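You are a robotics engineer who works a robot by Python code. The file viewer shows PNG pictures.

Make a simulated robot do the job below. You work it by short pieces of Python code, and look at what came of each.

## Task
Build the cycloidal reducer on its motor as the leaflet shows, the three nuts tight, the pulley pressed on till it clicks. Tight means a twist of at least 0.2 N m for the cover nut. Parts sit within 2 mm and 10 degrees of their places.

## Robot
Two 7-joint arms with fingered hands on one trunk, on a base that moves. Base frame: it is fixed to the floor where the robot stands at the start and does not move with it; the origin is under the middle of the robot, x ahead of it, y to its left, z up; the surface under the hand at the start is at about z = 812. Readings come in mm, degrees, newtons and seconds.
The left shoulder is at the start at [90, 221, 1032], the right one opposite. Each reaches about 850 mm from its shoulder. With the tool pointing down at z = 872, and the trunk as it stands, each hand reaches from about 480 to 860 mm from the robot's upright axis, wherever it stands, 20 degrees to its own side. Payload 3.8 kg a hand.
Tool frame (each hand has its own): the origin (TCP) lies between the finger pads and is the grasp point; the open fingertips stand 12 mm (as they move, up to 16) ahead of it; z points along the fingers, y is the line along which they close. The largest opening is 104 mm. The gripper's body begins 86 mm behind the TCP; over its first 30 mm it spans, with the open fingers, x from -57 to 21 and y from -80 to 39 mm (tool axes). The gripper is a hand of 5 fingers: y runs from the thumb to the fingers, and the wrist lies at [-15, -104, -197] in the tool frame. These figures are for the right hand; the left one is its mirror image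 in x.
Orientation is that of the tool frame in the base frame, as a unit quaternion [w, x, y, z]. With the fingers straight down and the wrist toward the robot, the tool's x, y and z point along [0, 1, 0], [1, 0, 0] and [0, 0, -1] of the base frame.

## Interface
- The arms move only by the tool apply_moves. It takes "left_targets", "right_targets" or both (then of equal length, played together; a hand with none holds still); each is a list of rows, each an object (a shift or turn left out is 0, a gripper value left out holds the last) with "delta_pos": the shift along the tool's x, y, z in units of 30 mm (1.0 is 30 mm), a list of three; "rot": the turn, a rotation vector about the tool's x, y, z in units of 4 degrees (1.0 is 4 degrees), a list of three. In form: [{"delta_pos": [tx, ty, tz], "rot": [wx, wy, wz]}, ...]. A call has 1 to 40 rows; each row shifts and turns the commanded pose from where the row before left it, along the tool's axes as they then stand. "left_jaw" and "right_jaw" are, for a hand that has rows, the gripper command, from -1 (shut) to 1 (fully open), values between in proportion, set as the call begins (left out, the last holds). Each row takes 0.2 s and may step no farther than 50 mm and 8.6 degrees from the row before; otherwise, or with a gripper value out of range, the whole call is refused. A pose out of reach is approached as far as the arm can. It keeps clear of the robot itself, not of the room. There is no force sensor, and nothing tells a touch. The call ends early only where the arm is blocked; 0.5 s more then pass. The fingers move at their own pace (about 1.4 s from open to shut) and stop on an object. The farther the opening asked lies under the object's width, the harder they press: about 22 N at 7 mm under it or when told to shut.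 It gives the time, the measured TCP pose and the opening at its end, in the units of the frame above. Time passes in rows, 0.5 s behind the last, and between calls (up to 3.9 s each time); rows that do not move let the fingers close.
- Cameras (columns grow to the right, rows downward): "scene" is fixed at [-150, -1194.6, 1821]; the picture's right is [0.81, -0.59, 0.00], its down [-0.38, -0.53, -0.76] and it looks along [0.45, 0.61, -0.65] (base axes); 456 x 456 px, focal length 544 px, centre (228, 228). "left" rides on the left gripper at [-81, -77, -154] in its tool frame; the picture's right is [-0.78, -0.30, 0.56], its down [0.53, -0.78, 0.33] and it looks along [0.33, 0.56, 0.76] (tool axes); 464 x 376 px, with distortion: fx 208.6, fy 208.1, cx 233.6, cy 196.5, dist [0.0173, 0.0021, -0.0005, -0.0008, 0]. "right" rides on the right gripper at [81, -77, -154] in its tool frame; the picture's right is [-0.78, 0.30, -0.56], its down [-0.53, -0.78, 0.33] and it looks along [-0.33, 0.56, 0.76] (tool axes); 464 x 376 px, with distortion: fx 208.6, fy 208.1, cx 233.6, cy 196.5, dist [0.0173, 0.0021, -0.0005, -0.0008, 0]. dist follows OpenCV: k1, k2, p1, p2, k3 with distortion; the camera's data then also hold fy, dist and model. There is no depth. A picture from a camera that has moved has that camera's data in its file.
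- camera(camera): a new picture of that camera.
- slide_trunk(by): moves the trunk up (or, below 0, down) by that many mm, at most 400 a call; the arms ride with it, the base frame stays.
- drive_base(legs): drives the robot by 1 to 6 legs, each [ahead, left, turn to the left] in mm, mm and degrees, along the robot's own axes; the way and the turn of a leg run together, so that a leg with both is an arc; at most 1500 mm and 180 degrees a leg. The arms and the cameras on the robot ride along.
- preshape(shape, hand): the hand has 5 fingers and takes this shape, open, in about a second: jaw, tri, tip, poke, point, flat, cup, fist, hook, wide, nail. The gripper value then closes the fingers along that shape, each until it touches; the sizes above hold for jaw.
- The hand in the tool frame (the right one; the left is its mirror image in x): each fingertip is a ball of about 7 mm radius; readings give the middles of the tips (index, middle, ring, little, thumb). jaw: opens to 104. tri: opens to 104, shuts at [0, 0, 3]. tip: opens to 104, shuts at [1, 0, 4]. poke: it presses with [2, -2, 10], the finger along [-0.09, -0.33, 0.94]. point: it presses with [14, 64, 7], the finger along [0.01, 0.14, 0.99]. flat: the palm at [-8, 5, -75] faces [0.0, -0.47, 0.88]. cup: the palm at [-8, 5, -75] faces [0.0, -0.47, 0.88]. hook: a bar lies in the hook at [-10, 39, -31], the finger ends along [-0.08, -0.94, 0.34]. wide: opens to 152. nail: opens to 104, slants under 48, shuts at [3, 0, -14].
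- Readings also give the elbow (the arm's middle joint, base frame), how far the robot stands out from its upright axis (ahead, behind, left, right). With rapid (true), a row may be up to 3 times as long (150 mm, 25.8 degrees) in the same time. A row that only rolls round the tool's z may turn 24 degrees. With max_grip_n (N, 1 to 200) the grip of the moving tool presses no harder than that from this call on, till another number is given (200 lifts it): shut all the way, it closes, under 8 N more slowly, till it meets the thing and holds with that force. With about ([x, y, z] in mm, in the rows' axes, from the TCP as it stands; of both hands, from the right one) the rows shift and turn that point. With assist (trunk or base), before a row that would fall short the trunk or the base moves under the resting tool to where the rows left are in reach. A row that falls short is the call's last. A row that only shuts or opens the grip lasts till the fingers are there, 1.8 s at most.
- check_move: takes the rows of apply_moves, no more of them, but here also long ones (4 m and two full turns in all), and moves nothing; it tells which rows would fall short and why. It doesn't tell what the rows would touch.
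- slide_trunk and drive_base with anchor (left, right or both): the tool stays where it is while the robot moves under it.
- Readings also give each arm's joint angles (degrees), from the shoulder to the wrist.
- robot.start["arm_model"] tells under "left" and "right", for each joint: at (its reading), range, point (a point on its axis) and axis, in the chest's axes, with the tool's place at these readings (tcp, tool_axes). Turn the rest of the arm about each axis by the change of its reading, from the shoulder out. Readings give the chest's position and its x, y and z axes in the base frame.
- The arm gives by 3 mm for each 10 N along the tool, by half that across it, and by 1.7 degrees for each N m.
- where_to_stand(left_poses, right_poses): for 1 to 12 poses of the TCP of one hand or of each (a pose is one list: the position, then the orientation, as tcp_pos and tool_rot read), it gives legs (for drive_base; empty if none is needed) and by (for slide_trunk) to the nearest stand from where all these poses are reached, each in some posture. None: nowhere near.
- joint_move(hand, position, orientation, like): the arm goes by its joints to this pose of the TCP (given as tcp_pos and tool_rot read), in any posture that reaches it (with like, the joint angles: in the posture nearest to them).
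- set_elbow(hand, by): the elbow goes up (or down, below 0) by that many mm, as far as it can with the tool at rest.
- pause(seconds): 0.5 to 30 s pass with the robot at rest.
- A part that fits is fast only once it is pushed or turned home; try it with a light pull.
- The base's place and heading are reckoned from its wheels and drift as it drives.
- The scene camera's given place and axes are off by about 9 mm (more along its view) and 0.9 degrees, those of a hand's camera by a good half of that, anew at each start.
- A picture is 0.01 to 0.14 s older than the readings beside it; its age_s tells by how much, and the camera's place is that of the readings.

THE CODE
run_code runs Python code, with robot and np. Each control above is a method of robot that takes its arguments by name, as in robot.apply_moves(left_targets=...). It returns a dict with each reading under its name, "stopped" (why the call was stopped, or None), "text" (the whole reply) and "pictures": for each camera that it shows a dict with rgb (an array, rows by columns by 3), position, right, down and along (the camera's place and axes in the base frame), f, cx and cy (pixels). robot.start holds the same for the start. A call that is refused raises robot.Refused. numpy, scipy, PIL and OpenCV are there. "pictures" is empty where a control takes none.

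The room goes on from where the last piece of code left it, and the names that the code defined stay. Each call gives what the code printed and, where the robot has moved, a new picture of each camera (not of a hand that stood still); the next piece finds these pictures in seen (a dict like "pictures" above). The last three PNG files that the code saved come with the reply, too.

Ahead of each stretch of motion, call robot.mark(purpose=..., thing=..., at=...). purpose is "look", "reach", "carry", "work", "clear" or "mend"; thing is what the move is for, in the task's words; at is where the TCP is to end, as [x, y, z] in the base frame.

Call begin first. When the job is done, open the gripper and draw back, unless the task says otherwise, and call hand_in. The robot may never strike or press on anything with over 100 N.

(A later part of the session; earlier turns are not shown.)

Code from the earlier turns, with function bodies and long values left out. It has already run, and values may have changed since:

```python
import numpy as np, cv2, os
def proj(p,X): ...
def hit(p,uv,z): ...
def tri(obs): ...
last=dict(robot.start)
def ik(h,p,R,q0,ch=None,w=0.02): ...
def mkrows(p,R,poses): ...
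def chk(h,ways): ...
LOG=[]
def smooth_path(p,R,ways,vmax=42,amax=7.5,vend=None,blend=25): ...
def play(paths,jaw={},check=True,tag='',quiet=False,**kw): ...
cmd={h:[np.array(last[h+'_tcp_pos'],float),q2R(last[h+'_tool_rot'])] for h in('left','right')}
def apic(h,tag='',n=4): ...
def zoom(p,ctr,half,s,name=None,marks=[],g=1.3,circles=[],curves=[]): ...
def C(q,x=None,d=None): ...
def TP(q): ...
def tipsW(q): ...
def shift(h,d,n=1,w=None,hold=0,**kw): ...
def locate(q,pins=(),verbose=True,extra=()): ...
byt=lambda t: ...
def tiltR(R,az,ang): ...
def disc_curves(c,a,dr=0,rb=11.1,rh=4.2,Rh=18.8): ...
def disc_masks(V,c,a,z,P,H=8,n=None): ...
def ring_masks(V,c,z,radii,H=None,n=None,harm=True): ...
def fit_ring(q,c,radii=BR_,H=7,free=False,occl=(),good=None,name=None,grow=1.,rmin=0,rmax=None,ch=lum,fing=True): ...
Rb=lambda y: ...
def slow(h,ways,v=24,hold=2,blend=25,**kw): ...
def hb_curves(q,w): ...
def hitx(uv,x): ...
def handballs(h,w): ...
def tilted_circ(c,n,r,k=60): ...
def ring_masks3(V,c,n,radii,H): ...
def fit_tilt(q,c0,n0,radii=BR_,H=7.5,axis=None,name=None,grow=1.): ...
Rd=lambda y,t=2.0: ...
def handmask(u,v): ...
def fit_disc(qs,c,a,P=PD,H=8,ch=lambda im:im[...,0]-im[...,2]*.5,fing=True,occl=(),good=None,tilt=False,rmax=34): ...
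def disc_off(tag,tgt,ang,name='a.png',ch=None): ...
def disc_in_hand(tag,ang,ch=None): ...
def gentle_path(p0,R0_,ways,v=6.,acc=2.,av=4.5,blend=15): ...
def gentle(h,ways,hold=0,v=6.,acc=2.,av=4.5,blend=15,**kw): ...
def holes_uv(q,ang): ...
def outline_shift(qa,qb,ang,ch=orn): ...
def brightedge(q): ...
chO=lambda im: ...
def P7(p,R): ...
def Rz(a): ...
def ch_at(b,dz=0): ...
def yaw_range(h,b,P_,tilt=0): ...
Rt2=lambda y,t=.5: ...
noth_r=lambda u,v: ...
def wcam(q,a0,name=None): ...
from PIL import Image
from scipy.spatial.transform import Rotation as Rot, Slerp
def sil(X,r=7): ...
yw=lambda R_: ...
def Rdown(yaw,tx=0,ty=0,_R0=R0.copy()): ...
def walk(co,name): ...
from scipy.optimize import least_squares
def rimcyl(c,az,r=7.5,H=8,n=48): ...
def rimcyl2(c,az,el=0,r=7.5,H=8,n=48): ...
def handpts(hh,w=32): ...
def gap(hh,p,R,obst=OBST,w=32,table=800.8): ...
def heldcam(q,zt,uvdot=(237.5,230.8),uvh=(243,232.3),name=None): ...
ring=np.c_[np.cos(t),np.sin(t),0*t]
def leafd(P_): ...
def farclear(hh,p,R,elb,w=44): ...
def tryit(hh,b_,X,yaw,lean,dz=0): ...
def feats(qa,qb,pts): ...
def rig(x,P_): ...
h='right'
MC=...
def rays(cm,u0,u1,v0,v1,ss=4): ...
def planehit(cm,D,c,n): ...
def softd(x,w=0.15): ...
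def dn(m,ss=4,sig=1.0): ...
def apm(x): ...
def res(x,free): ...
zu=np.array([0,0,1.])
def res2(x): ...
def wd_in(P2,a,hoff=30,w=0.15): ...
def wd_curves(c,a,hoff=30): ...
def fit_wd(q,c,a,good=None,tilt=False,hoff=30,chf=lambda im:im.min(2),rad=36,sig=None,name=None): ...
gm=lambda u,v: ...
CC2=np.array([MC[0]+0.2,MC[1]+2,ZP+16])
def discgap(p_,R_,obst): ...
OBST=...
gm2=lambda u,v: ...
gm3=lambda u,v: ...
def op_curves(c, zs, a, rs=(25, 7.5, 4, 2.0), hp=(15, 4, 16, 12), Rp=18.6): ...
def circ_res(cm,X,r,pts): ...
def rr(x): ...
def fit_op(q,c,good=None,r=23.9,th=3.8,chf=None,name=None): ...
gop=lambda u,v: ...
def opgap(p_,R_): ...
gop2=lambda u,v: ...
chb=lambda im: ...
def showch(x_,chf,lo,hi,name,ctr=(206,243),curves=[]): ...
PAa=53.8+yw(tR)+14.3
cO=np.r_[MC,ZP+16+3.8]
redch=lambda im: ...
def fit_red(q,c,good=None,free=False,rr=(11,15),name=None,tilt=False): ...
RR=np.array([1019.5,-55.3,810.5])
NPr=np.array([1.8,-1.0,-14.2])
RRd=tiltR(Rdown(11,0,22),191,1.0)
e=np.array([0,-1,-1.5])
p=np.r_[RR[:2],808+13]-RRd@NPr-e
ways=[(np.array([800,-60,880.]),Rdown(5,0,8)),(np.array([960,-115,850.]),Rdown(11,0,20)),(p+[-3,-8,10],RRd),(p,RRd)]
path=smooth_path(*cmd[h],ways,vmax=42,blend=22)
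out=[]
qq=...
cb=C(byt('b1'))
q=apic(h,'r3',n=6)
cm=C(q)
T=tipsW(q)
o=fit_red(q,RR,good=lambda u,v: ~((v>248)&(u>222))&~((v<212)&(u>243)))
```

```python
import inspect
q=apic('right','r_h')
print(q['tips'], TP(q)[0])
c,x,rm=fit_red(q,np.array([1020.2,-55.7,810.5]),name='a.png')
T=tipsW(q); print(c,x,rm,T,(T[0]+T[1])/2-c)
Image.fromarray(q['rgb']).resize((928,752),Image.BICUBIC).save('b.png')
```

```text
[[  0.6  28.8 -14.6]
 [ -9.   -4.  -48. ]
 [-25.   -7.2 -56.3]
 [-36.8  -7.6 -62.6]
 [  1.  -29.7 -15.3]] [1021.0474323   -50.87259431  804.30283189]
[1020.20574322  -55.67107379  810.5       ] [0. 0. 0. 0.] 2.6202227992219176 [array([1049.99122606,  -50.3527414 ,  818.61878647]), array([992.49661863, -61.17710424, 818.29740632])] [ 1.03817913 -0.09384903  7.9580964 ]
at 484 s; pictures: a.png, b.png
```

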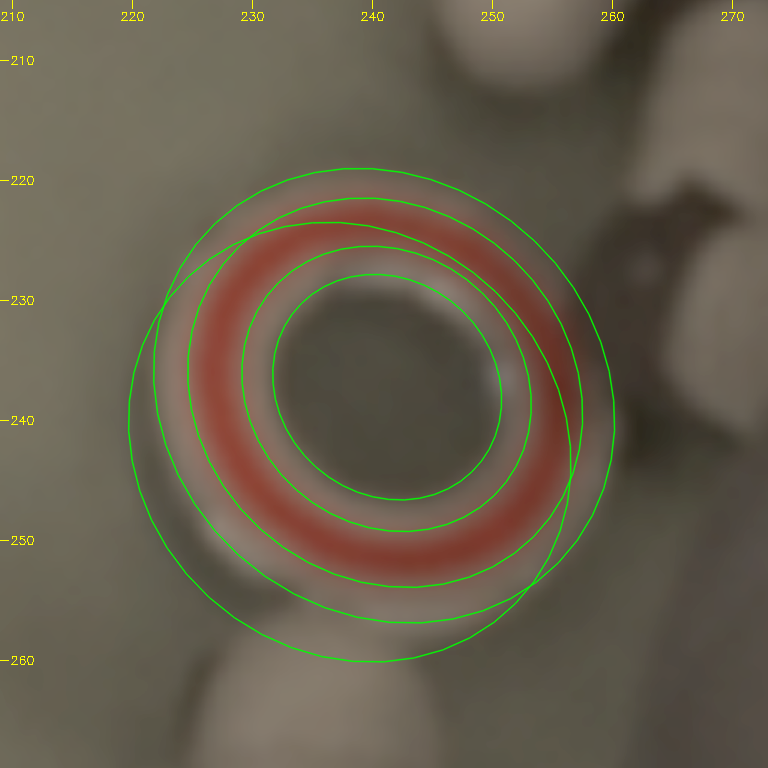

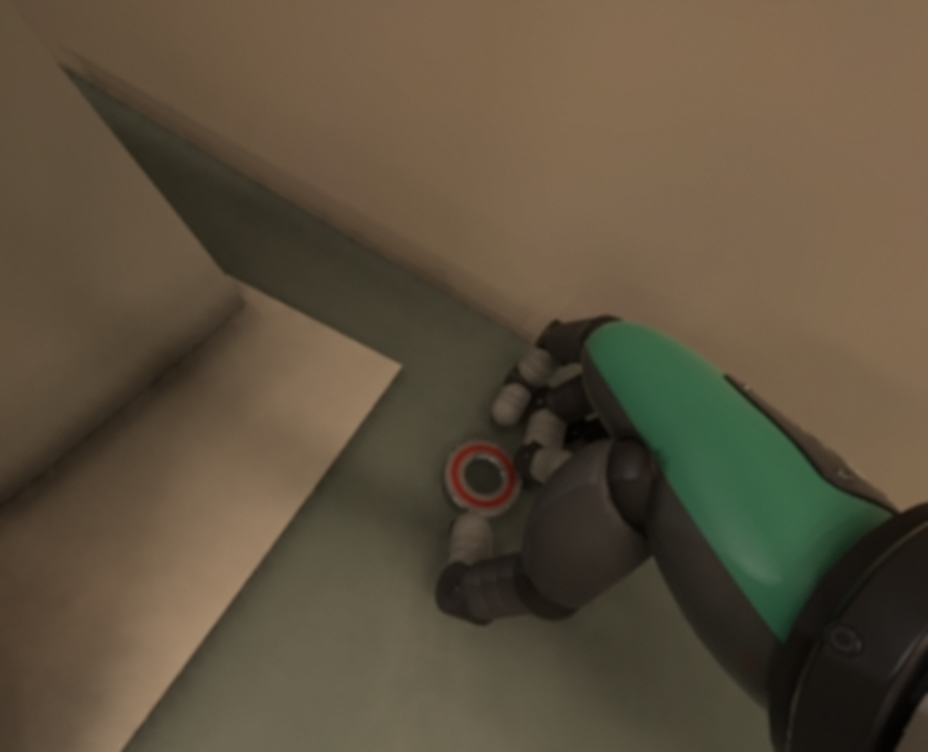

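```python
robot.mark(purpose='reach',thing='red bearing',at=[1021,-51,793])
shift('right',[-0.8,-0.6,-10.3],n=3)
q=apic('right','r_g')
c,x,rm=fit_red(q,np.array([1020.2,-55.7,810.5]),name='a.png')
T=tipsW(q); print(c,x,rm,T,(T[0]+T[1])/2-c)
```

```text
right tcp [1019.7  -51.8  794.7] err [ 0.5 -0.7 -3.7] roterr [ 0.02 -0.06 -0.46] w 44.2 elbow [615.0, -240.8, 1017.7] q [ 102   84  -99   42  -62   40 -173]
[1019.98039242  -55.62034374  810.5       ] [0. 0. 0. 0.] 4.910944347426053 [array([1048.05107144,  -51.76093998,  809.37845761]), array([990.52567931, -62.42090444, 809.07118186])] [-0.69201704 -1.47057847 -1.27518027]
at 485 s; pictures: scene, right, a.png
```

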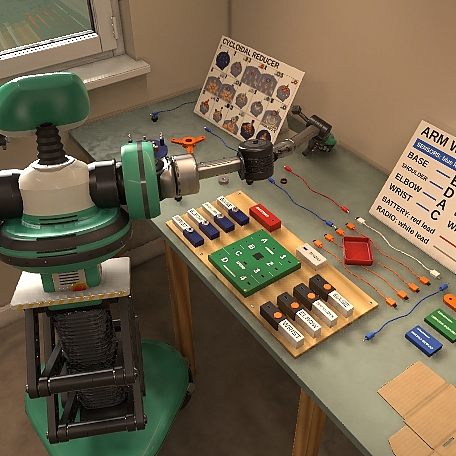

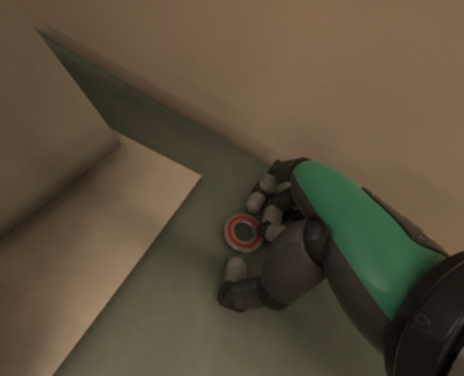

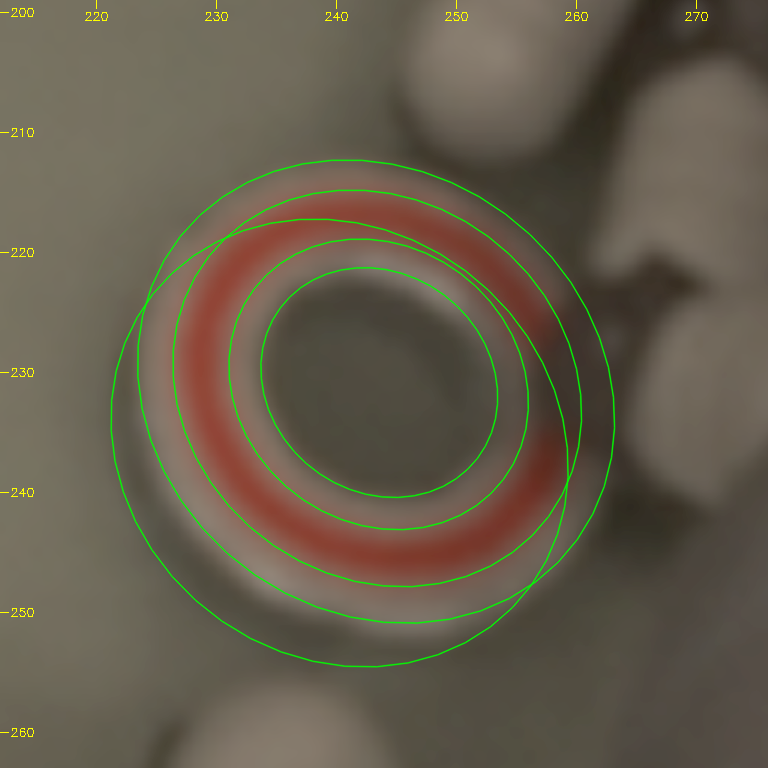

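```python
r=play({'right':[tuple(cmd['right'])]},jaw={'right':20},check=False,max_grip_n=3)
q=apic('right','r_c')
good=lambda U,V:U<256
c,x,rm=fit_red(q,np.array([1020.2,-55.7,810.5]),good=good,name='a.png',tilt=True)
T=tipsW(q); print(c,x,rm,T,(T[0]+T[1])/2-c, q['tips'][[0,4]])
```

```text
right tcp [1019.8  -51.6  794.2] err [ 0.6 -0.5 -4.2] roterr [-0.06 -0.02 -0.28] w 32.7 elbow [615.5, -238.9, 1020.0] q [ 102   84 -100   42  -62   40 -173]
[1019.41114604  -55.55599866  810.5       ] [-0.    0.   -0.02 -0.28] 2.795786603402293 [array([1042.72453517,  -50.2595684 ,  808.72350025]), array([996.06296779, -59.70163221, 808.53492639])] [-0.01739456  0.57539835 -1.87078668] [[  2.5  23.9 -13.8]
 [  2.2 -23.7 -14.6]]
at 487 s; pictures: scene, right, a.png
```

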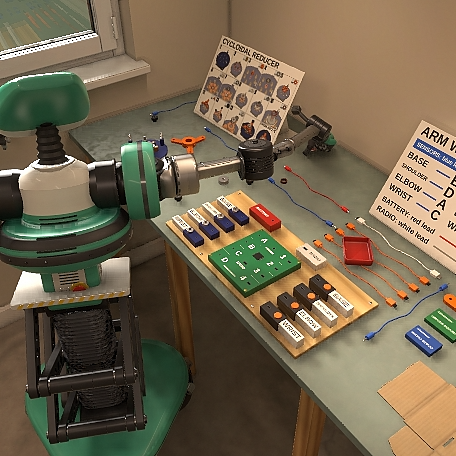

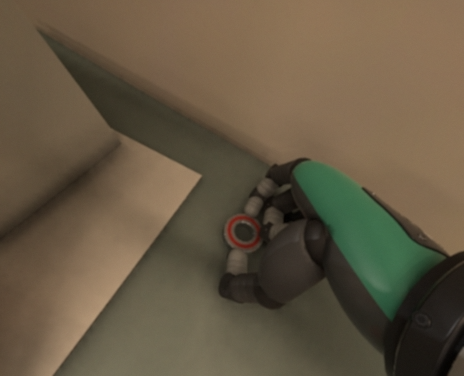

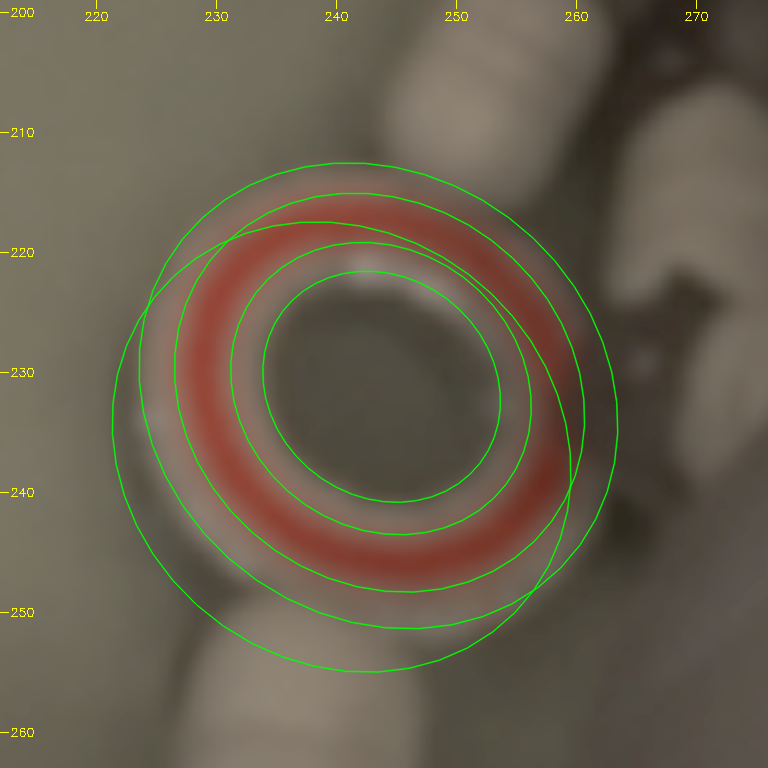

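```python
robot.mark(purpose='carry',thing='red bearing',at=[1010,-60,825])
tp,R=TP(q); RIN=R.T@(c-tp); NIN=R.T@zu; print(RIN,NIN)
p,Rc=cmd['right']
gentle('right',[(p+[0,0,14],Rc),(p+[-8,-6,30],Rc)],v=8,acc=2.5)
q=apic('right','r_l'); tp,R=TP(q)
c,x,rm=fit_red(q,tp+R@RIN,good=good,name='a.png',tilt=True); print(c-(tp+R@RIN),x,rm,q['w'])
```

```text
[  2.52344405   0.04198507 -16.14878938] [ 0.37422392  0.01718592 -0.92717911]
rows 7
right tcp [1010.5  -56.3  824.3] err [-0.7  0.8 -4.1] roterr [-0.05 -0.18 -0.31] w 30.8 elbow [610.1, -260.8, 1027.0] q [ 107   89  -96   48  -72   44 -167]
[0.0823178 0.1194248 0.       ] [-0.    0.   -0.98  0.4 ] 2.875928221314401 30.8
at 488 s; pictures: scene, right, a.png
```

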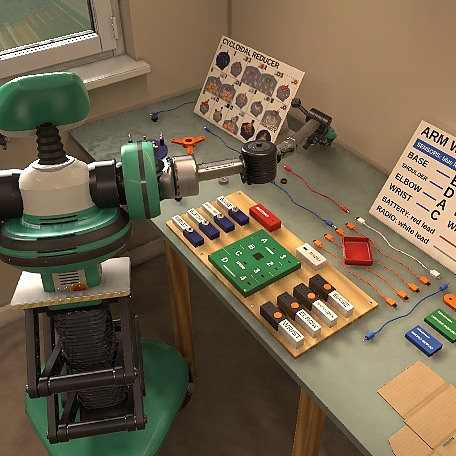

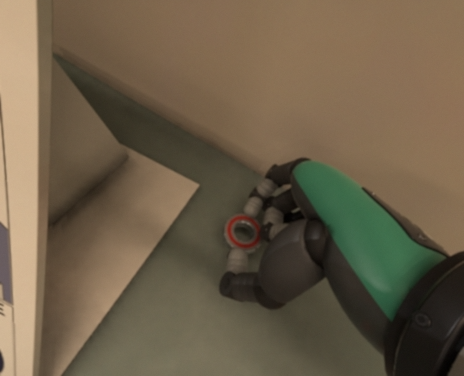

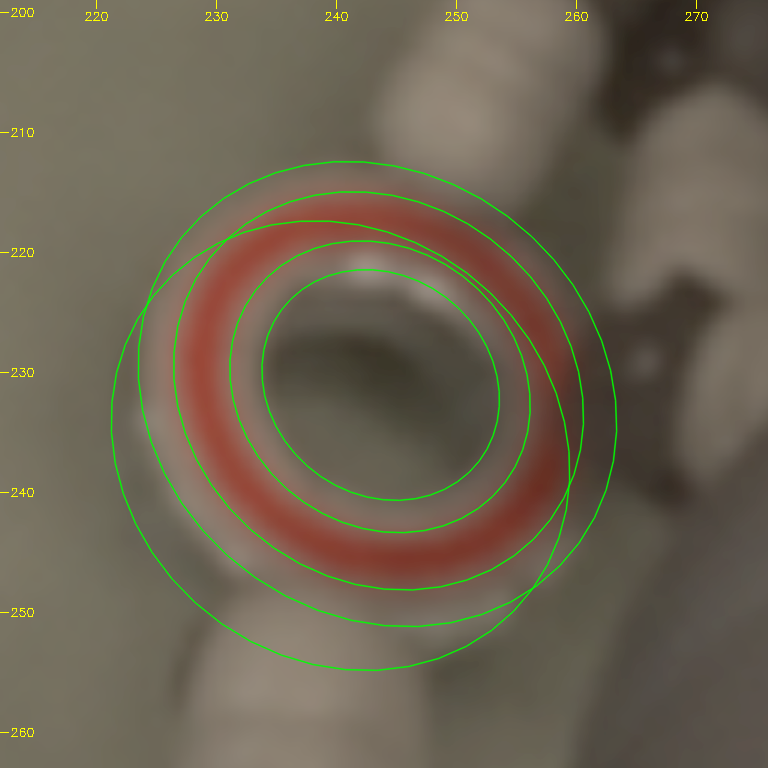

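```python
import os,glob
print(os.getcwd(), sorted(glob.glob('*.png'),key=os.path.getmtime))
LC=np.array([930,210,935.])
for i,p in enumerate(LOG):
    try:
        cm=C(p); uv=proj(cm,LC)
        d=LC-cm['position']
        if d@cm['along']>0 and 30<uv[0]<434 and 30<uv[1]<346: print(i,p['hand'],p['tag'],np.round(uv),round(np.linalg.norm(d)))
    except Exception as e: print(i,e); break
```

```text
/workdir/runs/start0 ['t.png', 'c.png', 'b.png', 'a.png']
1 left start [217.  75.] 657
2 left leaflet [252. 140.] 302
3 left r4hover [ 85. 155.] 329
4 left r4grasp [ 34. 134.] 309
5 left r4held [ 36. 131.] 310
7 left m1 [136.  84.] 547
8 left m2 [132.  49.] 531
9 left m3 [125.  44.] 530
10 left m4 [150.  67.] 541
14 left p1 [ 50. 194.] 506
15 left p1in [ 40. 193.] 503
16 left p1x [ 41. 193.] 505
18 left p1y [ 75. 202.] 516
28 left e1 [144.  55.] 476
29 left e2 [133.  46.] 470
30 left e3 [131.  46.] 471
31 left e4 [137.  50.] 473
32 left e5 [56. 81.] 420
33 left e6 [ 92. 104.] 425
42 left n10 [ 48. 210.] 341
43 left t1 [ 31. 209.] 333
55 left p4 [125.  55.] 552
56 left p4b [123.  54.] 547
57 left p4c [124.  53.] 549
58 left p4in [121.  51.] 548
59 left p4in2 [116.  48.] 547
60 left p4rel [116.  48.] 548
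72 left p1 [ 42. 211.] 505
73 left p1b [ 38. 212.] 504
74 left p1in [ 33. 210.] 503
81 right p6 [424. 210.] 524
82 right p6b [424. 209.] 523
83 right p6in [430. 209.] 522
84 right p6in2 [433. 208.] 521
85 right p6rel [433. 208.] 521
89 right p3 [390. 139.] 565
90 right p3b [392. 137.] 564
91 right p3in [395. 136.] 564
92 right p3in2 [400. 133.] 562
93 right p3rel [399. 133.] 563
98 right c1p [365.  77.] 520
106 left c3look [187.  90.] 545
119 left c3p [ 57. 174.] 531
120 left c3p2 [ 56. 170.] 531
121 left c3in [ 53. 169.] 530
122 left c3in2 [ 51. 167.] 530
123 left c3rel [ 50. 168.] 528
139 left d1hov [ 56. 121.] 556
140 left d1g [ 37. 113.] 554
141 left d1h [ 31. 111.] 553
142 left d1u [ 40. 116.] 555
199 left w25 [159. 264.] 470
200 left w26 [71. 50.] 463
201 left w27 [80. 49.] 474
202 left w28 [84. 35.] 469
203 left w29 [81. 34.] 469
204 left w30 [81. 34.] 469
205 left w31 [88. 39.] 469
219 right b7 [366.  88.] 521
220 right b8 [367.  86.] 523
221 right b9 [369.  83.] 522
222 right b10 [356.  93.] 527
227 right d5 [309.  31.] 505
228 right d6 [310.  31.] 504
230 right d8 [296.  46.] 511
231 right d9 [310.  30.] 509
233 right d11 [306.  36.] 511
234 right d12 [313.  41.] 510
at 488 s; pictures: none, as the robot has not moved
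```

```python
p=LOG[2]
Image.fromarray(p['rgb']).resize((464*3,376*3),Image.BICUBIC).save('a.png')
```

```text
at 488 s; pictures: a.png
```

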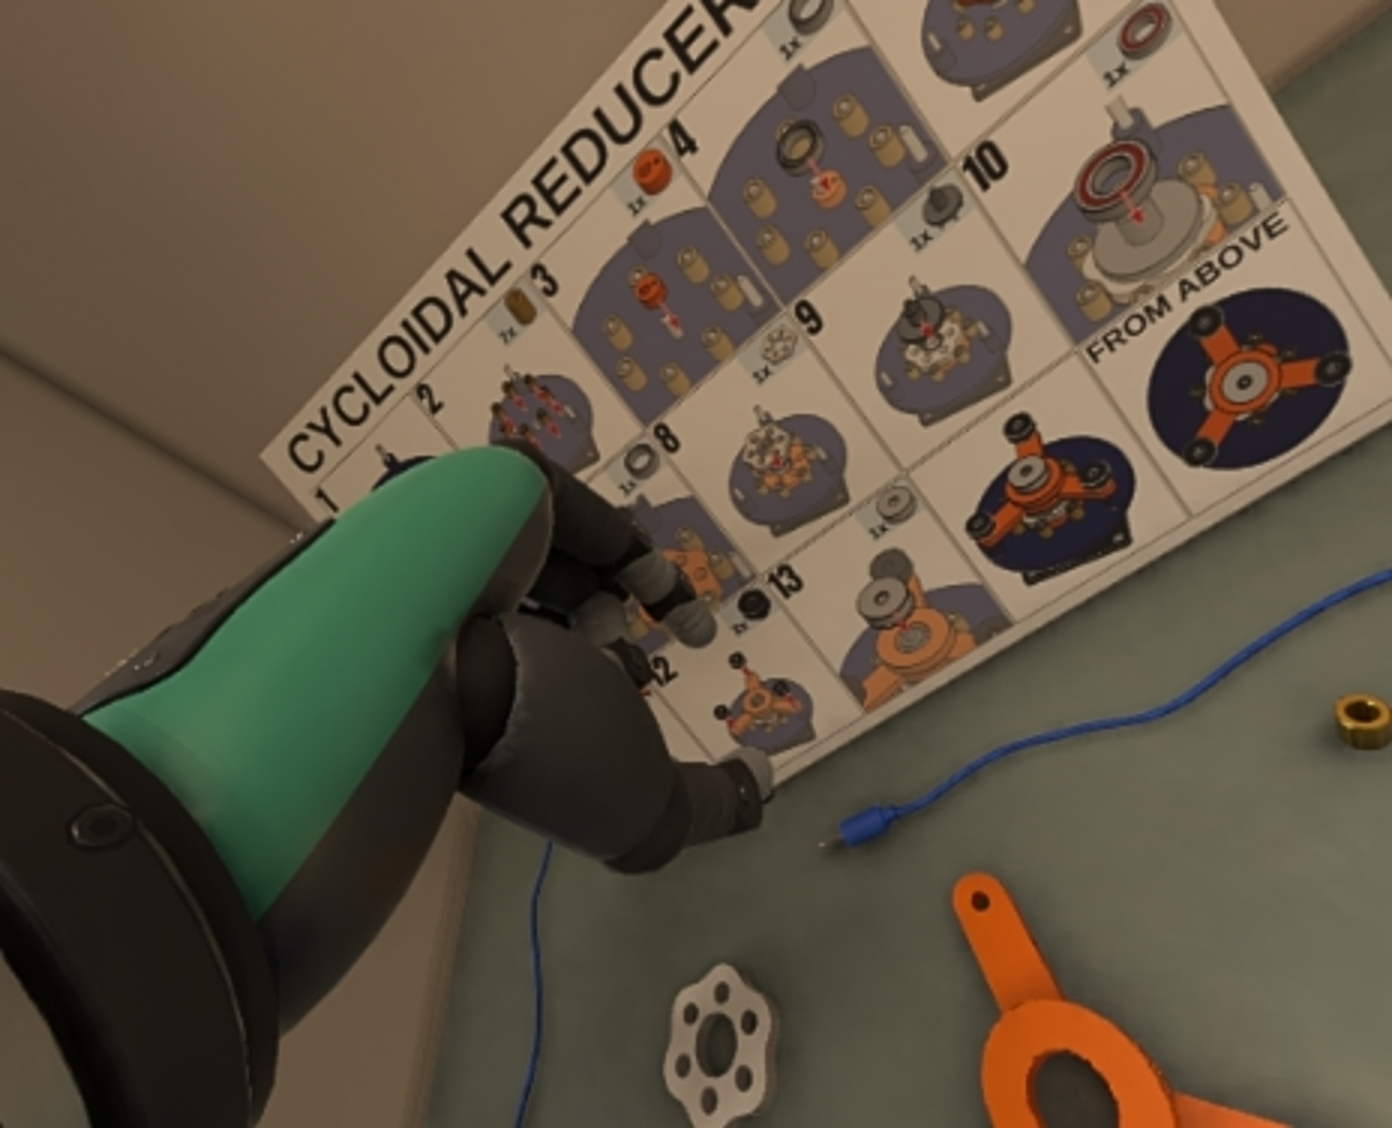

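```python
B=handballs('right',32); print(B.round(0))
q=LOG[-1]; cm=C(q); tp,R=TP(q)
cur=[]
for b in B:
    X=tp+R@b[:3]; d=X-cm['position']; d/=np.linalg.norm(d); e1=np.cross(d,[0,0,1.]); e1/=np.linalg.norm(e1); e2=np.cross(d,e1)
    cur.append(X+b[3]*(ring[:,:1]*e1+ring[:,1:2]*e2))
zoom(q,(280,230),80,6,'a.png',g=1.8,curves=cur)
for y in range(-90,91,10):
    Rr=Rot.from_rotvec([0,0,np.radians(y-11)]).as_matrix()@cmd['right'][1]
    P_=np.r_[MC,883.6]-Rr@RIN
    print(y,round(gap('right',P_,Rr,OBST[2:8]),1))
```

```text
[[  2.  23. -14.   7.]
 [  3.  25. -15.   7.]
 [  3.  28. -16.   8.]
 [  3.  30. -18.   8.]
 [  3.  32. -19.   8.]
 [  3.  35. -21.   8.]
 [  3.  37. -22.   8.]
 [  3.  37. -22.   8.]
 [  3.  40. -25.   8.]
 [  3.  43. -27.   9.]
 [  3.  46. -30.   9.]
 [  3.  48. -33.   9.]
 [  3.  51. -35.   9.]
 [  4.  54. -38.  10.]
 [  4.  54. -38.  10.]
 [  4.  53. -44.  10.]
 [  4.  51. -50.  10.]
 [  4.  50. -56.  10.]
 [  4.  48. -63.  10.]
 [  4.  47. -69.  10.]
 [  4.  45. -75.  10.]
 [  2. -23. -15.   8.]
 [  2. -27. -16.   8.]
 [  2. -31. -18.   8.]
 [  2. -34. -20.   9.]
 [  2. -38. -21.   9.]
 [  2. -42. -22.   9.]
 [  2. -46. -24.  10.]
 [  2. -46. -24.  10.]
 [  2. -45. -30.  11.]
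 [  2. -44. -36.  11.]
 [  2. -44. -42.  12.]
 [  3. -43. -48.  13.]
 [  3. -42. -54.  13.]
 [  3. -41. -60.  14.]
 [-10.   2. -29.   8.]
 [-10.   7. -29.   9.]
 [-10.  12. -29.   9.]
 [-10.  17. -29.   9.]
 [-10.  22. -29.   9.]
 [-10.  27. -29.   9.]
 [-10.  32. -29.   9.]
 [-27.   2. -36.   8.]
 [-27.   7. -36.   9.]
 [-27.  12. -36.   9.]
 [-27.  17. -36.   9.]
 [-27.  22. -36.   9.]
 [-27.  27. -36.   9.]
 [-27.  32. -36.   9.]
 [-42.   2. -41.   8.]
 [-42.   7. -41.   9.]
 [-42.  12. -41.   9.]
 [-42.  17. -41.   9.]
 [-42.  22. -41.   9.]
 [-42.  27. -41.   9.]
 [-42.  32. -41.   9.]]
-90 0.0
-80 -0.7
-70 -4.1
-60 -9.0
-50 -5.1
-40 -2.3
-30 -1.2
-20 4.1
-10 6.7
0 -1.4
10 -3.6
20 2.5
30 0.0
40 -0.7
50 -4.1
60 -9.0
70 -5.1
80 -2.3
90 -1.2
at 488 s; pictures: a.png
```

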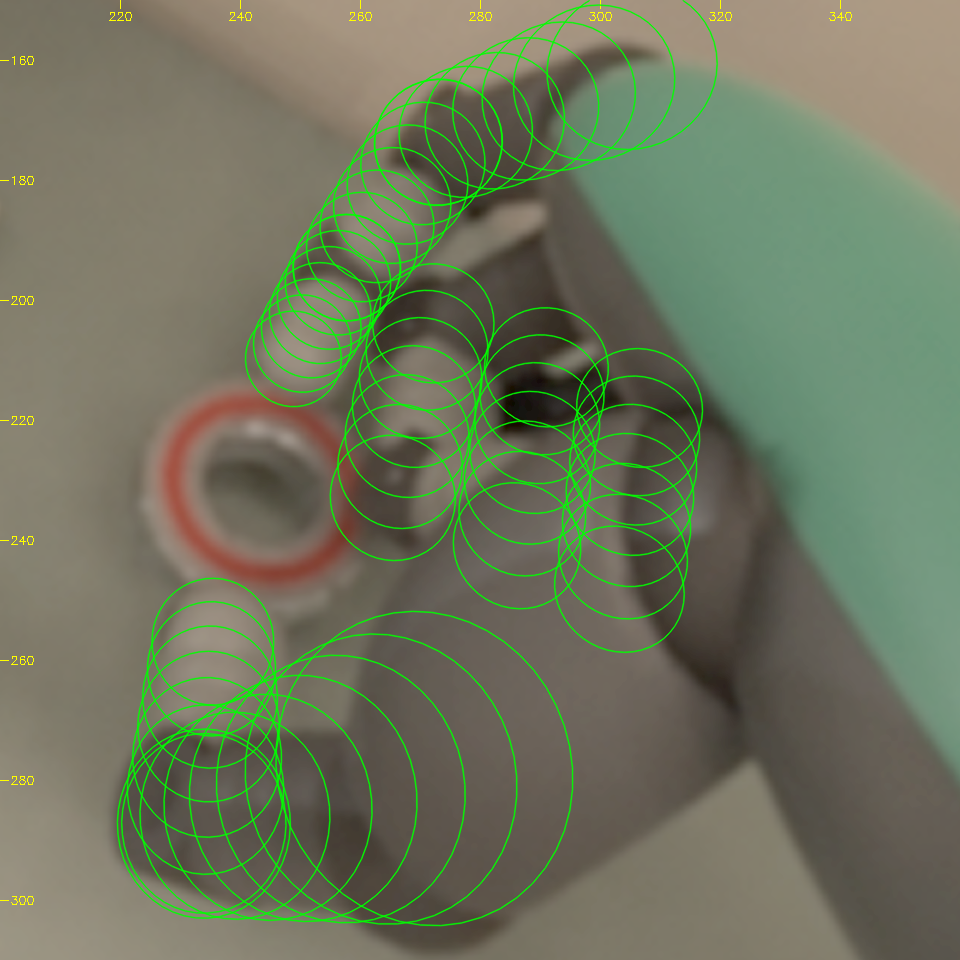

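```python
RRd=cmd['right'][1].copy()
Ry=lambda y:Rot.from_rotvec([0,0,np.radians(y-11)]).as_matrix()@RRd
for y in range(-22,-3,3):
    Rr=Ry(y); P_=np.r_[MC,883.6]-Rr@RIN
    print(y,[round(gap('right',P_,Rr,OBST[2:8],w=w_),1) for w_ in (31,38,44)])
Rm=Ry(-13); Ph=np.r_[MC,921]-Rm@RIN-np.array([2,2,-2.5])
ways=[(np.array([965,-112,850.]),Ry(8)),(np.array([800,-60,885.]),Ry(0)),(np.array([570,150,Ph[2]+6]),Rm),(Ph,Rm)]
path=gentle_path(*cmd['right'],ways,22,4,4.5,25); print(len(path))
print(robot.check_move(right_targets=mkrows(*cmd['right'],path))['text'])
e0=np.array(last['right_elbow'])
for p_,R_ in path: print(p_.round(0),np.round(farclear('right',p_,R_,np.array([min(e0[0],p_[0]-330),-260,1020.])),0),round(gap('right',p_,R_),0))
```

```text
-22 [np.float64(2.7), np.float64(2.7), np.float64(2.7)]
-19 [np.float64(4.9), np.float64(4.9), np.float64(4.9)]
-16 [np.float64(7.2), np.float64(7.2), np.float64(7.2)]
-13 [np.float64(9.3), np.float64(8.4), np.float64(7.8)]
-10 [np.float64(6.8), np.float64(5.7), np.float64(5.0)]
-7 [np.float64(4.2), np.float64(3.1), np.float64(2.2)]
-4 [np.float64(1.7), np.float64(0.6), np.float64(-0.6)]
34
every row is in reach
right fingertips at the last pose, as now bent (base frame): [[540.0, 207.0, 917.0], [507.0, 190.0, 948.0], [501.0, 173.0, 949.0], [497.0, 160.0, 951.0], [495.0, 218.0, 917.0]]
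[1009.  -60.  830.] [48. 23.] 35.0
[1004.  -66.  832.] [55. 28.] 37.0
[997. -74. 835.] [67. 35.] 41.0
[987. -86. 840.] [82. 45.] 45.0
[ 974. -100.  846.] [100.  58.] 51.0
[ 955. -107.  852.] [109.  77.] 57.0
[ 934. -102.  857.] [101.  98.] 62.0
[914. -96. 861.] [ 95. 118.] 67.0
[893. -89. 865.] [ 85. 139.] 71.0
[873. -83. 870.] [ 78. 159.] 75.0
[853. -77. 874.] [ 75. 180.] 79.0
[832. -70. 878.] [ 76. 200.] 84.0
[812. -63. 882.] [ 81. 221.] 88.0
[793. -53. 886.] [ 86. 239.] 91.0
[777. -39. 888.] [ 90. 256.] 94.0
[761. -24. 890.] [ 98. 272.] 90.0
[745. -10. 892.] [109. 289.] 89.0
[729.   5. 894.] [122. 305.] 89.0
[713.  20. 896.] [136. 321.] 91.0
[697.  34. 898.] [151. 337.] 96.0
[681.  49. 900.] [165. 354.] 98.0
[665.  63. 902.] [179. 370.] 101.0
[649.  78. 904.] [194. 386.] 103.0
[633.  93. 906.] [208. 403.] 88.0
[617. 107. 908.] [223. 419.] 77.0
[601. 122. 910.] [237. 435.] 69.0
[585. 136. 912.] [252. 452.] 51.0
[569. 152. 913.] [265. 467.] 37.0
[555. 168. 912.] [276. 482.] 29.0
[542. 183. 910.] [286. 495.] 30.0
[532. 195. 909.] [294. 505.] 33.0
[524. 204. 908.] [300. 513.] 30.0
[519. 210. 908.] [303. 518.] 26.0
[517. 213. 908.] [305. 520.] 24.0
at 488 s; pictures: scene
```

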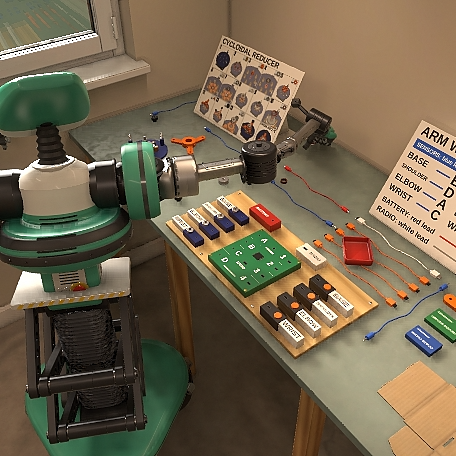

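```python
robot.mark(purpose='carry',thing='red bearing',at=(np.r_[MC,883.6]-Rm@RIN).round().tolist())
r=play({'right':path})
q=apic('right','r_m1'); locate(q); tp,R=TP(q)
c,x,rm=fit_red(q,tp+R@RIN,good=good,name='a.png',tilt=True); print(c,c-(tp+R@RIN),x,rm,q['w'])
zoom(q,np.r_[MC,880],70,7,'b.png',g=1.6,curves=op_curves(cO,855.8,0,rs=(24,8.4,4,2),hp=(14,3.8,20,10))[:6]);
```

```text
right tcp [517.  216.9 903.2] err [ 0.4  3.9 -4.4] roterr [ 0.03 -0.   -0.18] w 30.3 elbow [613.2, -87.8, 1064.1] q [ 117   54  -92  128 -119  114  -32]
locate [ 0.92 -0.36 -0.5  -0.01 -0.02  0.  ] rim pts 100 med 0.14 pins []
[516.62179639 213.1954814  918.48891307] [-0.37822466  0.47564917  0.        ] [ 0.    0.   -1.31  0.1 ] 4.838907156919276 30.3
at 496 s; pictures: scene, right, a.png, b.png
```

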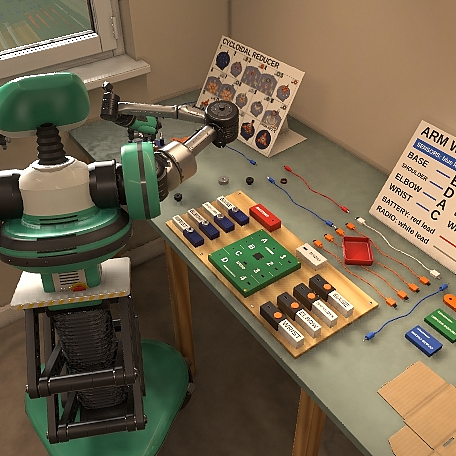

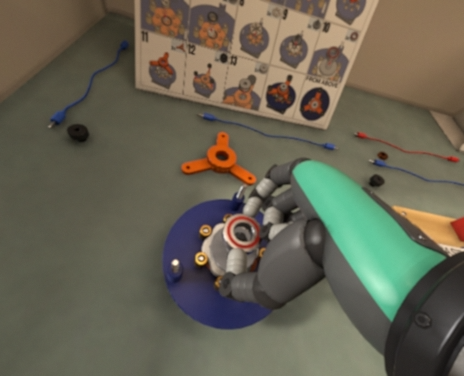

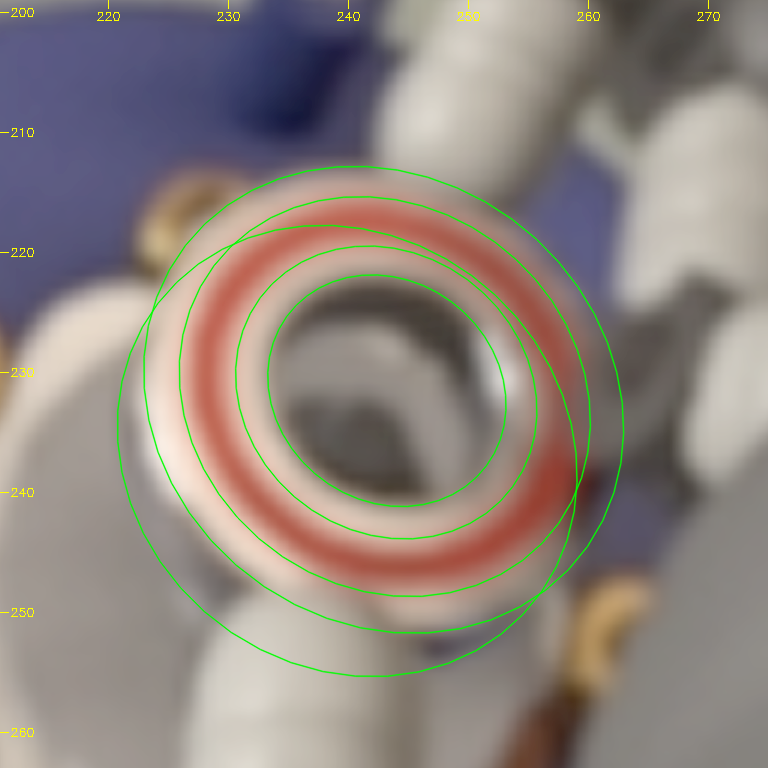

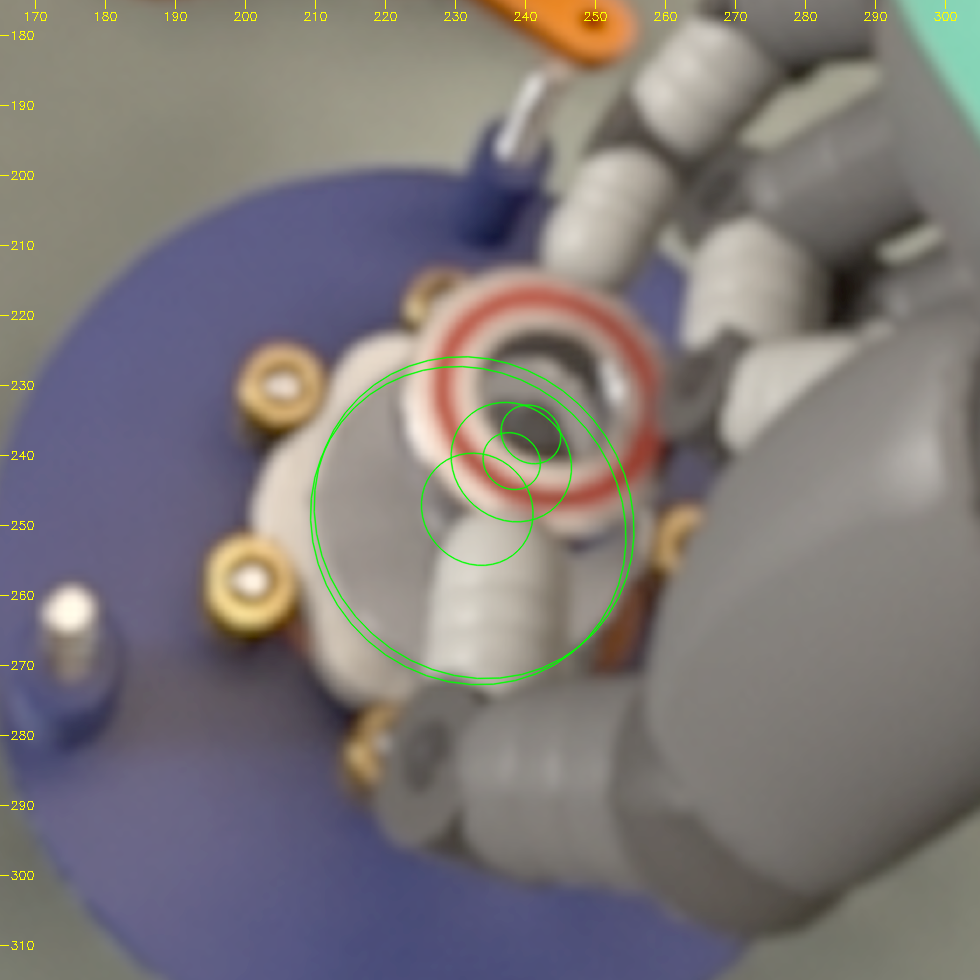

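```python
shift('right',[0.9,-1.8,-11],n=3)
def measR(tag):
    global q,c
    q=apic('right',tag); locate(q); tp,R=TP(q)
    c,x,rm=fit_red(q,tp+R@RIN,good=good,tilt=True); print('ring',c.round(2),'off',(c[:2]-MC).round(2),'inhand',(c-(tp+R@RIN)).round(2),x,round(rm,1),q['w'])
    zoom(q,c,30,14,'a.png',g=1.4,curves=op_curves(cO,855.8,0,rs=(24,8.4,4,2),hp=(14,3.8,20,10))[1:6]+[c+8.7*ring,c+8.7*ring-[0,0,10]])
    zoom(q,c,30,14,'b.png',g=1.4)
measR('r_m2')
```

```text
right tcp [519.  213.2 892.1] err [ 1.5  2.  -4.5] roterr [ 0.03 -0.   -0.18] w 30.3 elbow [610.3, -93.6, 1073.0] q [ 121   54  -98  128 -118  111  -29]
locate [ 0.3   0.22  0.53  0.01 -0.03  0.  ] rim pts 99 med 0.16 pins []
ring [517.36 210.67 908.83] off [-0.17 -0.73] inhand [-0.39  0.49  0.  ] [ 0.   -0.   -1.24  0.05] 5.1 30.3
at 497 s; pictures: scene, right, a.png, b.png
```

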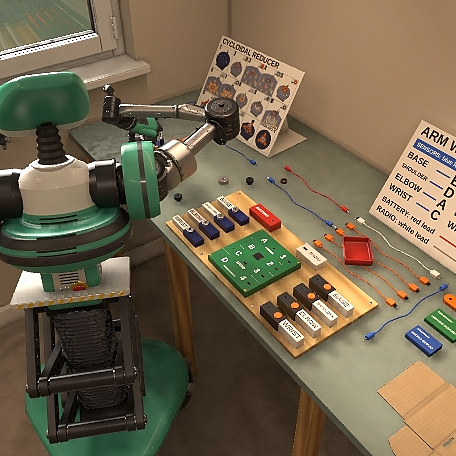

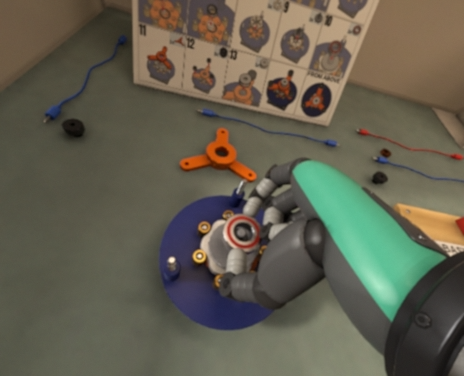

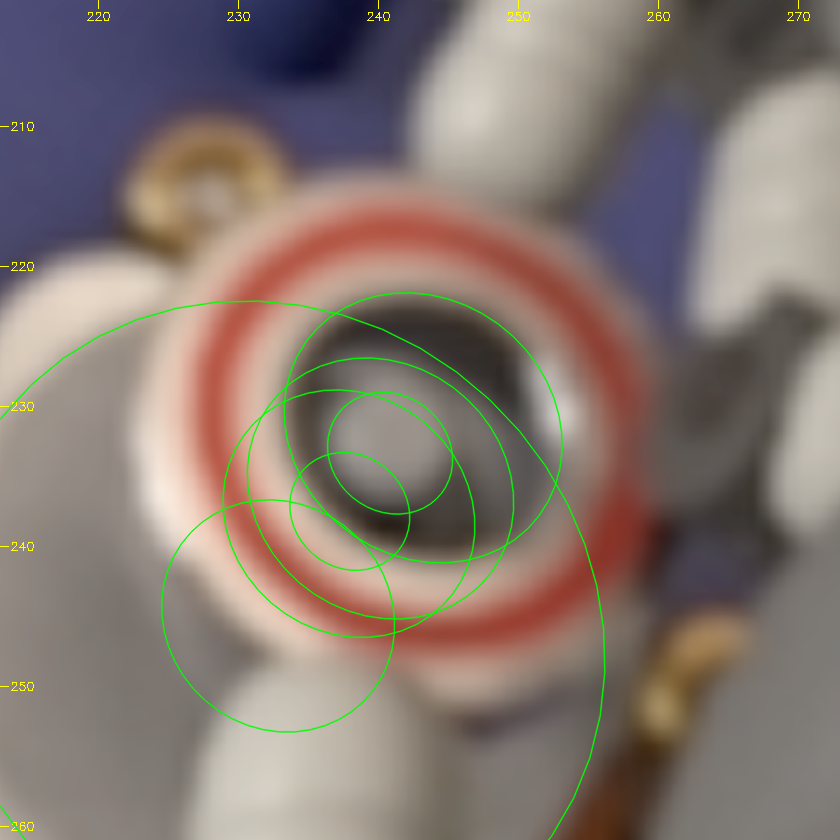

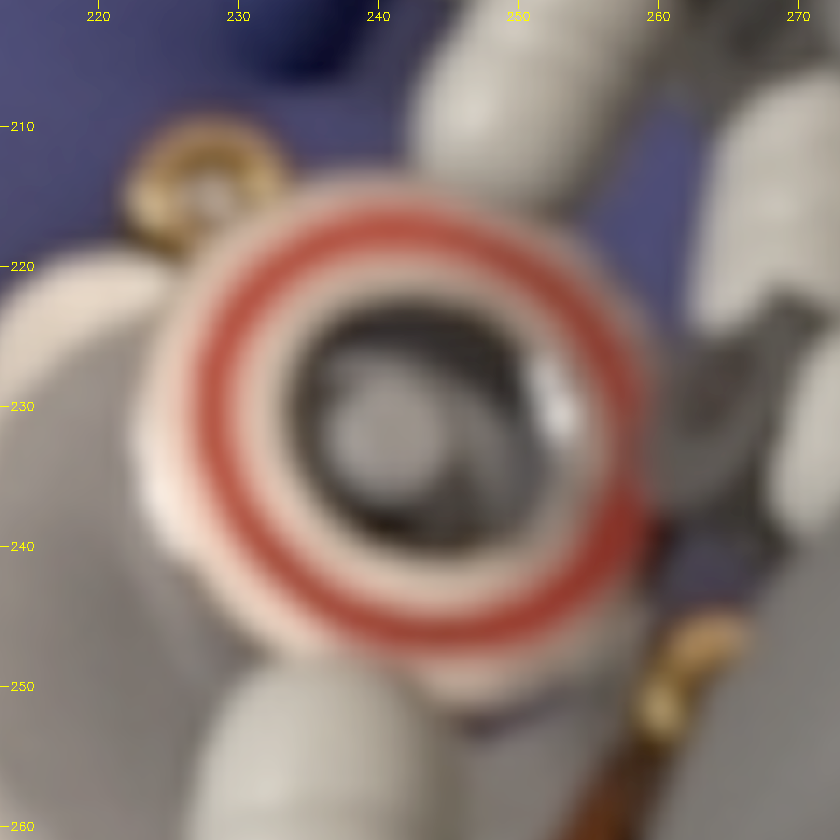

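```python
ims=[]
for t in ('o9','o10','r_m1'):
    p=byt(t)
    if 'd' not in p: locate(p)
    print(t,C(p)['position'].round(0),p['d'].round(2))
    ims.append(zoom(p,np.r_[MC,890],30,8,g=1.4,curves=op_curves(cO,855.8,0,rs=(24,8.4,4,2),hp=(14,3.8,20,10))[1:6]))
ims2=[zoom(byt(t),np.r_[MC,890],30,8,g=1.4) for t in ('o9','o10','r_m1')]
Image.fromarray(np.vstack([np.hstack(ims),np.hstack(ims2)])).save('a.png'); print(C(q)['position'])
```

```text
o9 [ 511.  324. 1085.] [ 0.59 -1.6  -0.31  0.18 -0.   -0.  ]
o10 [ 573.  213. 1056.] [ 0.32 -0.19 -0.64 -0.01 -0.03  0.  ]
r_m1 [ 444.  255. 1077.] [ 0.92 -0.36 -0.5  -0.01 -0.02  0.  ]
[ 444.6486677   251.98496984 1066.97811471]
at 497 s; pictures: a.png
```

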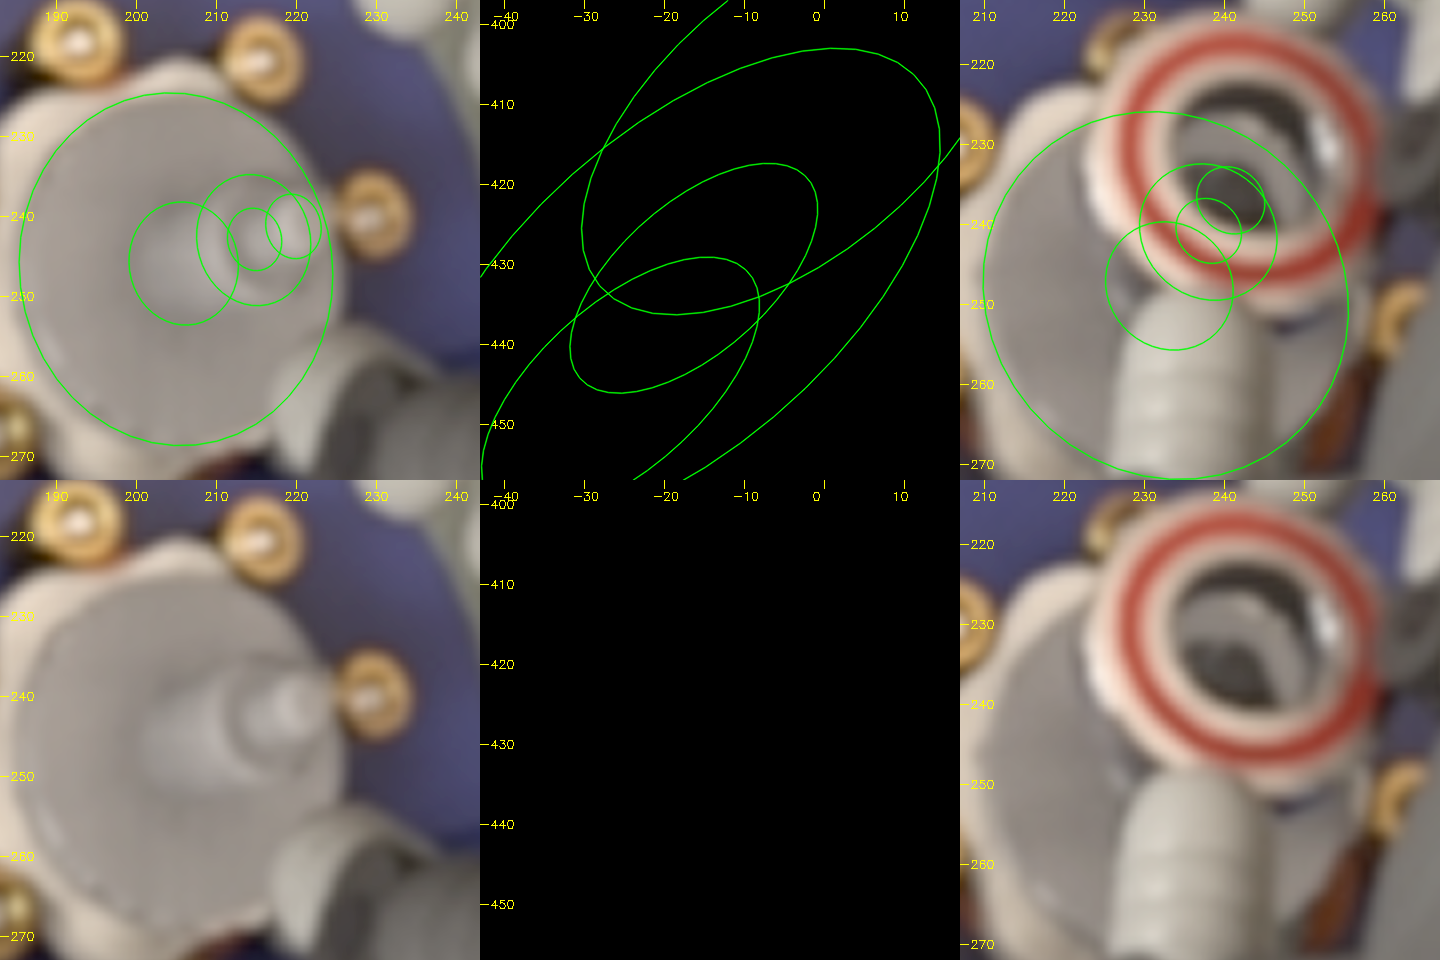

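```python
p9=byt('o9')
for uv9 in ((222,240.3),(221,240.5)):
    print(tri([(C(p9),uv9),(C(q),(240.6,232.3))]) )
im1=zoom(p9,np.r_[MC,893],16,28,g=1.0)
im1=np.clip((im1.astype(float)-110)*3,0,255).astype(np.uint8)
Image.fromarray(im1).save('a.png')
```

```text
(array([517.11493709, 212.09346315, 908.03771072]), [array([-0.5,  0.7]), array([ 0.8, -0.7])])
(array([517.46055736, 212.02004666, 906.59995336]), [array([-0.3,  0.4]), array([ 0.5, -0.4])])
at 497 s; pictures: a.png
```

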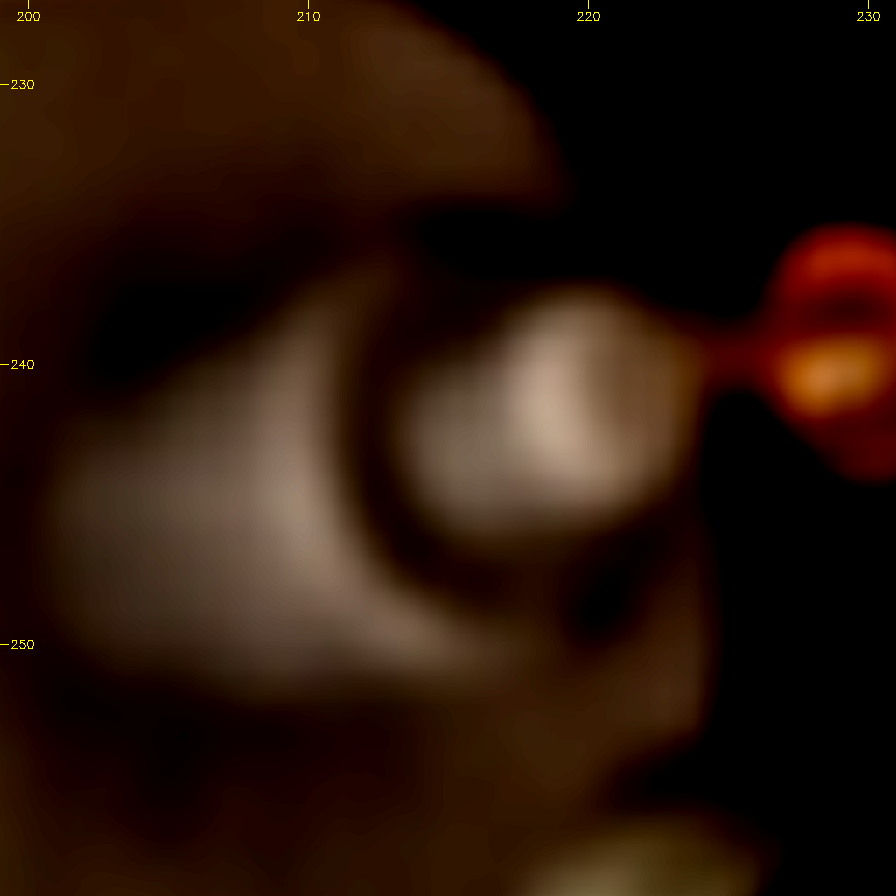

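```python
shift('right',[0.1,0.9,-2],n=1,quiet=True); shift('right',[0,0,-4],n=2)
measR('r_m3')
```

```text
right tcp [519.5 214.6 886.4] err [ 1.9  2.5 -4.2] roterr [-0.06  0.07 -0.08] w 30.3 elbow [610.6, -91.7, 1087.1] q [ 127   53 -104  128 -116  108  -27]
locate [-0.07  0.53 -0.84  0.01 -0.01 -0.  ] rim pts 99 med 0.12 pins []
ring [517.61 212.27 901.48] off [0.07 0.87] inhand [-0.3   0.58  0.  ] [-0.    0.   -1.41  0.67] 5.1 30.3
at 498 s; pictures: scene, right, a.png, b.png
```

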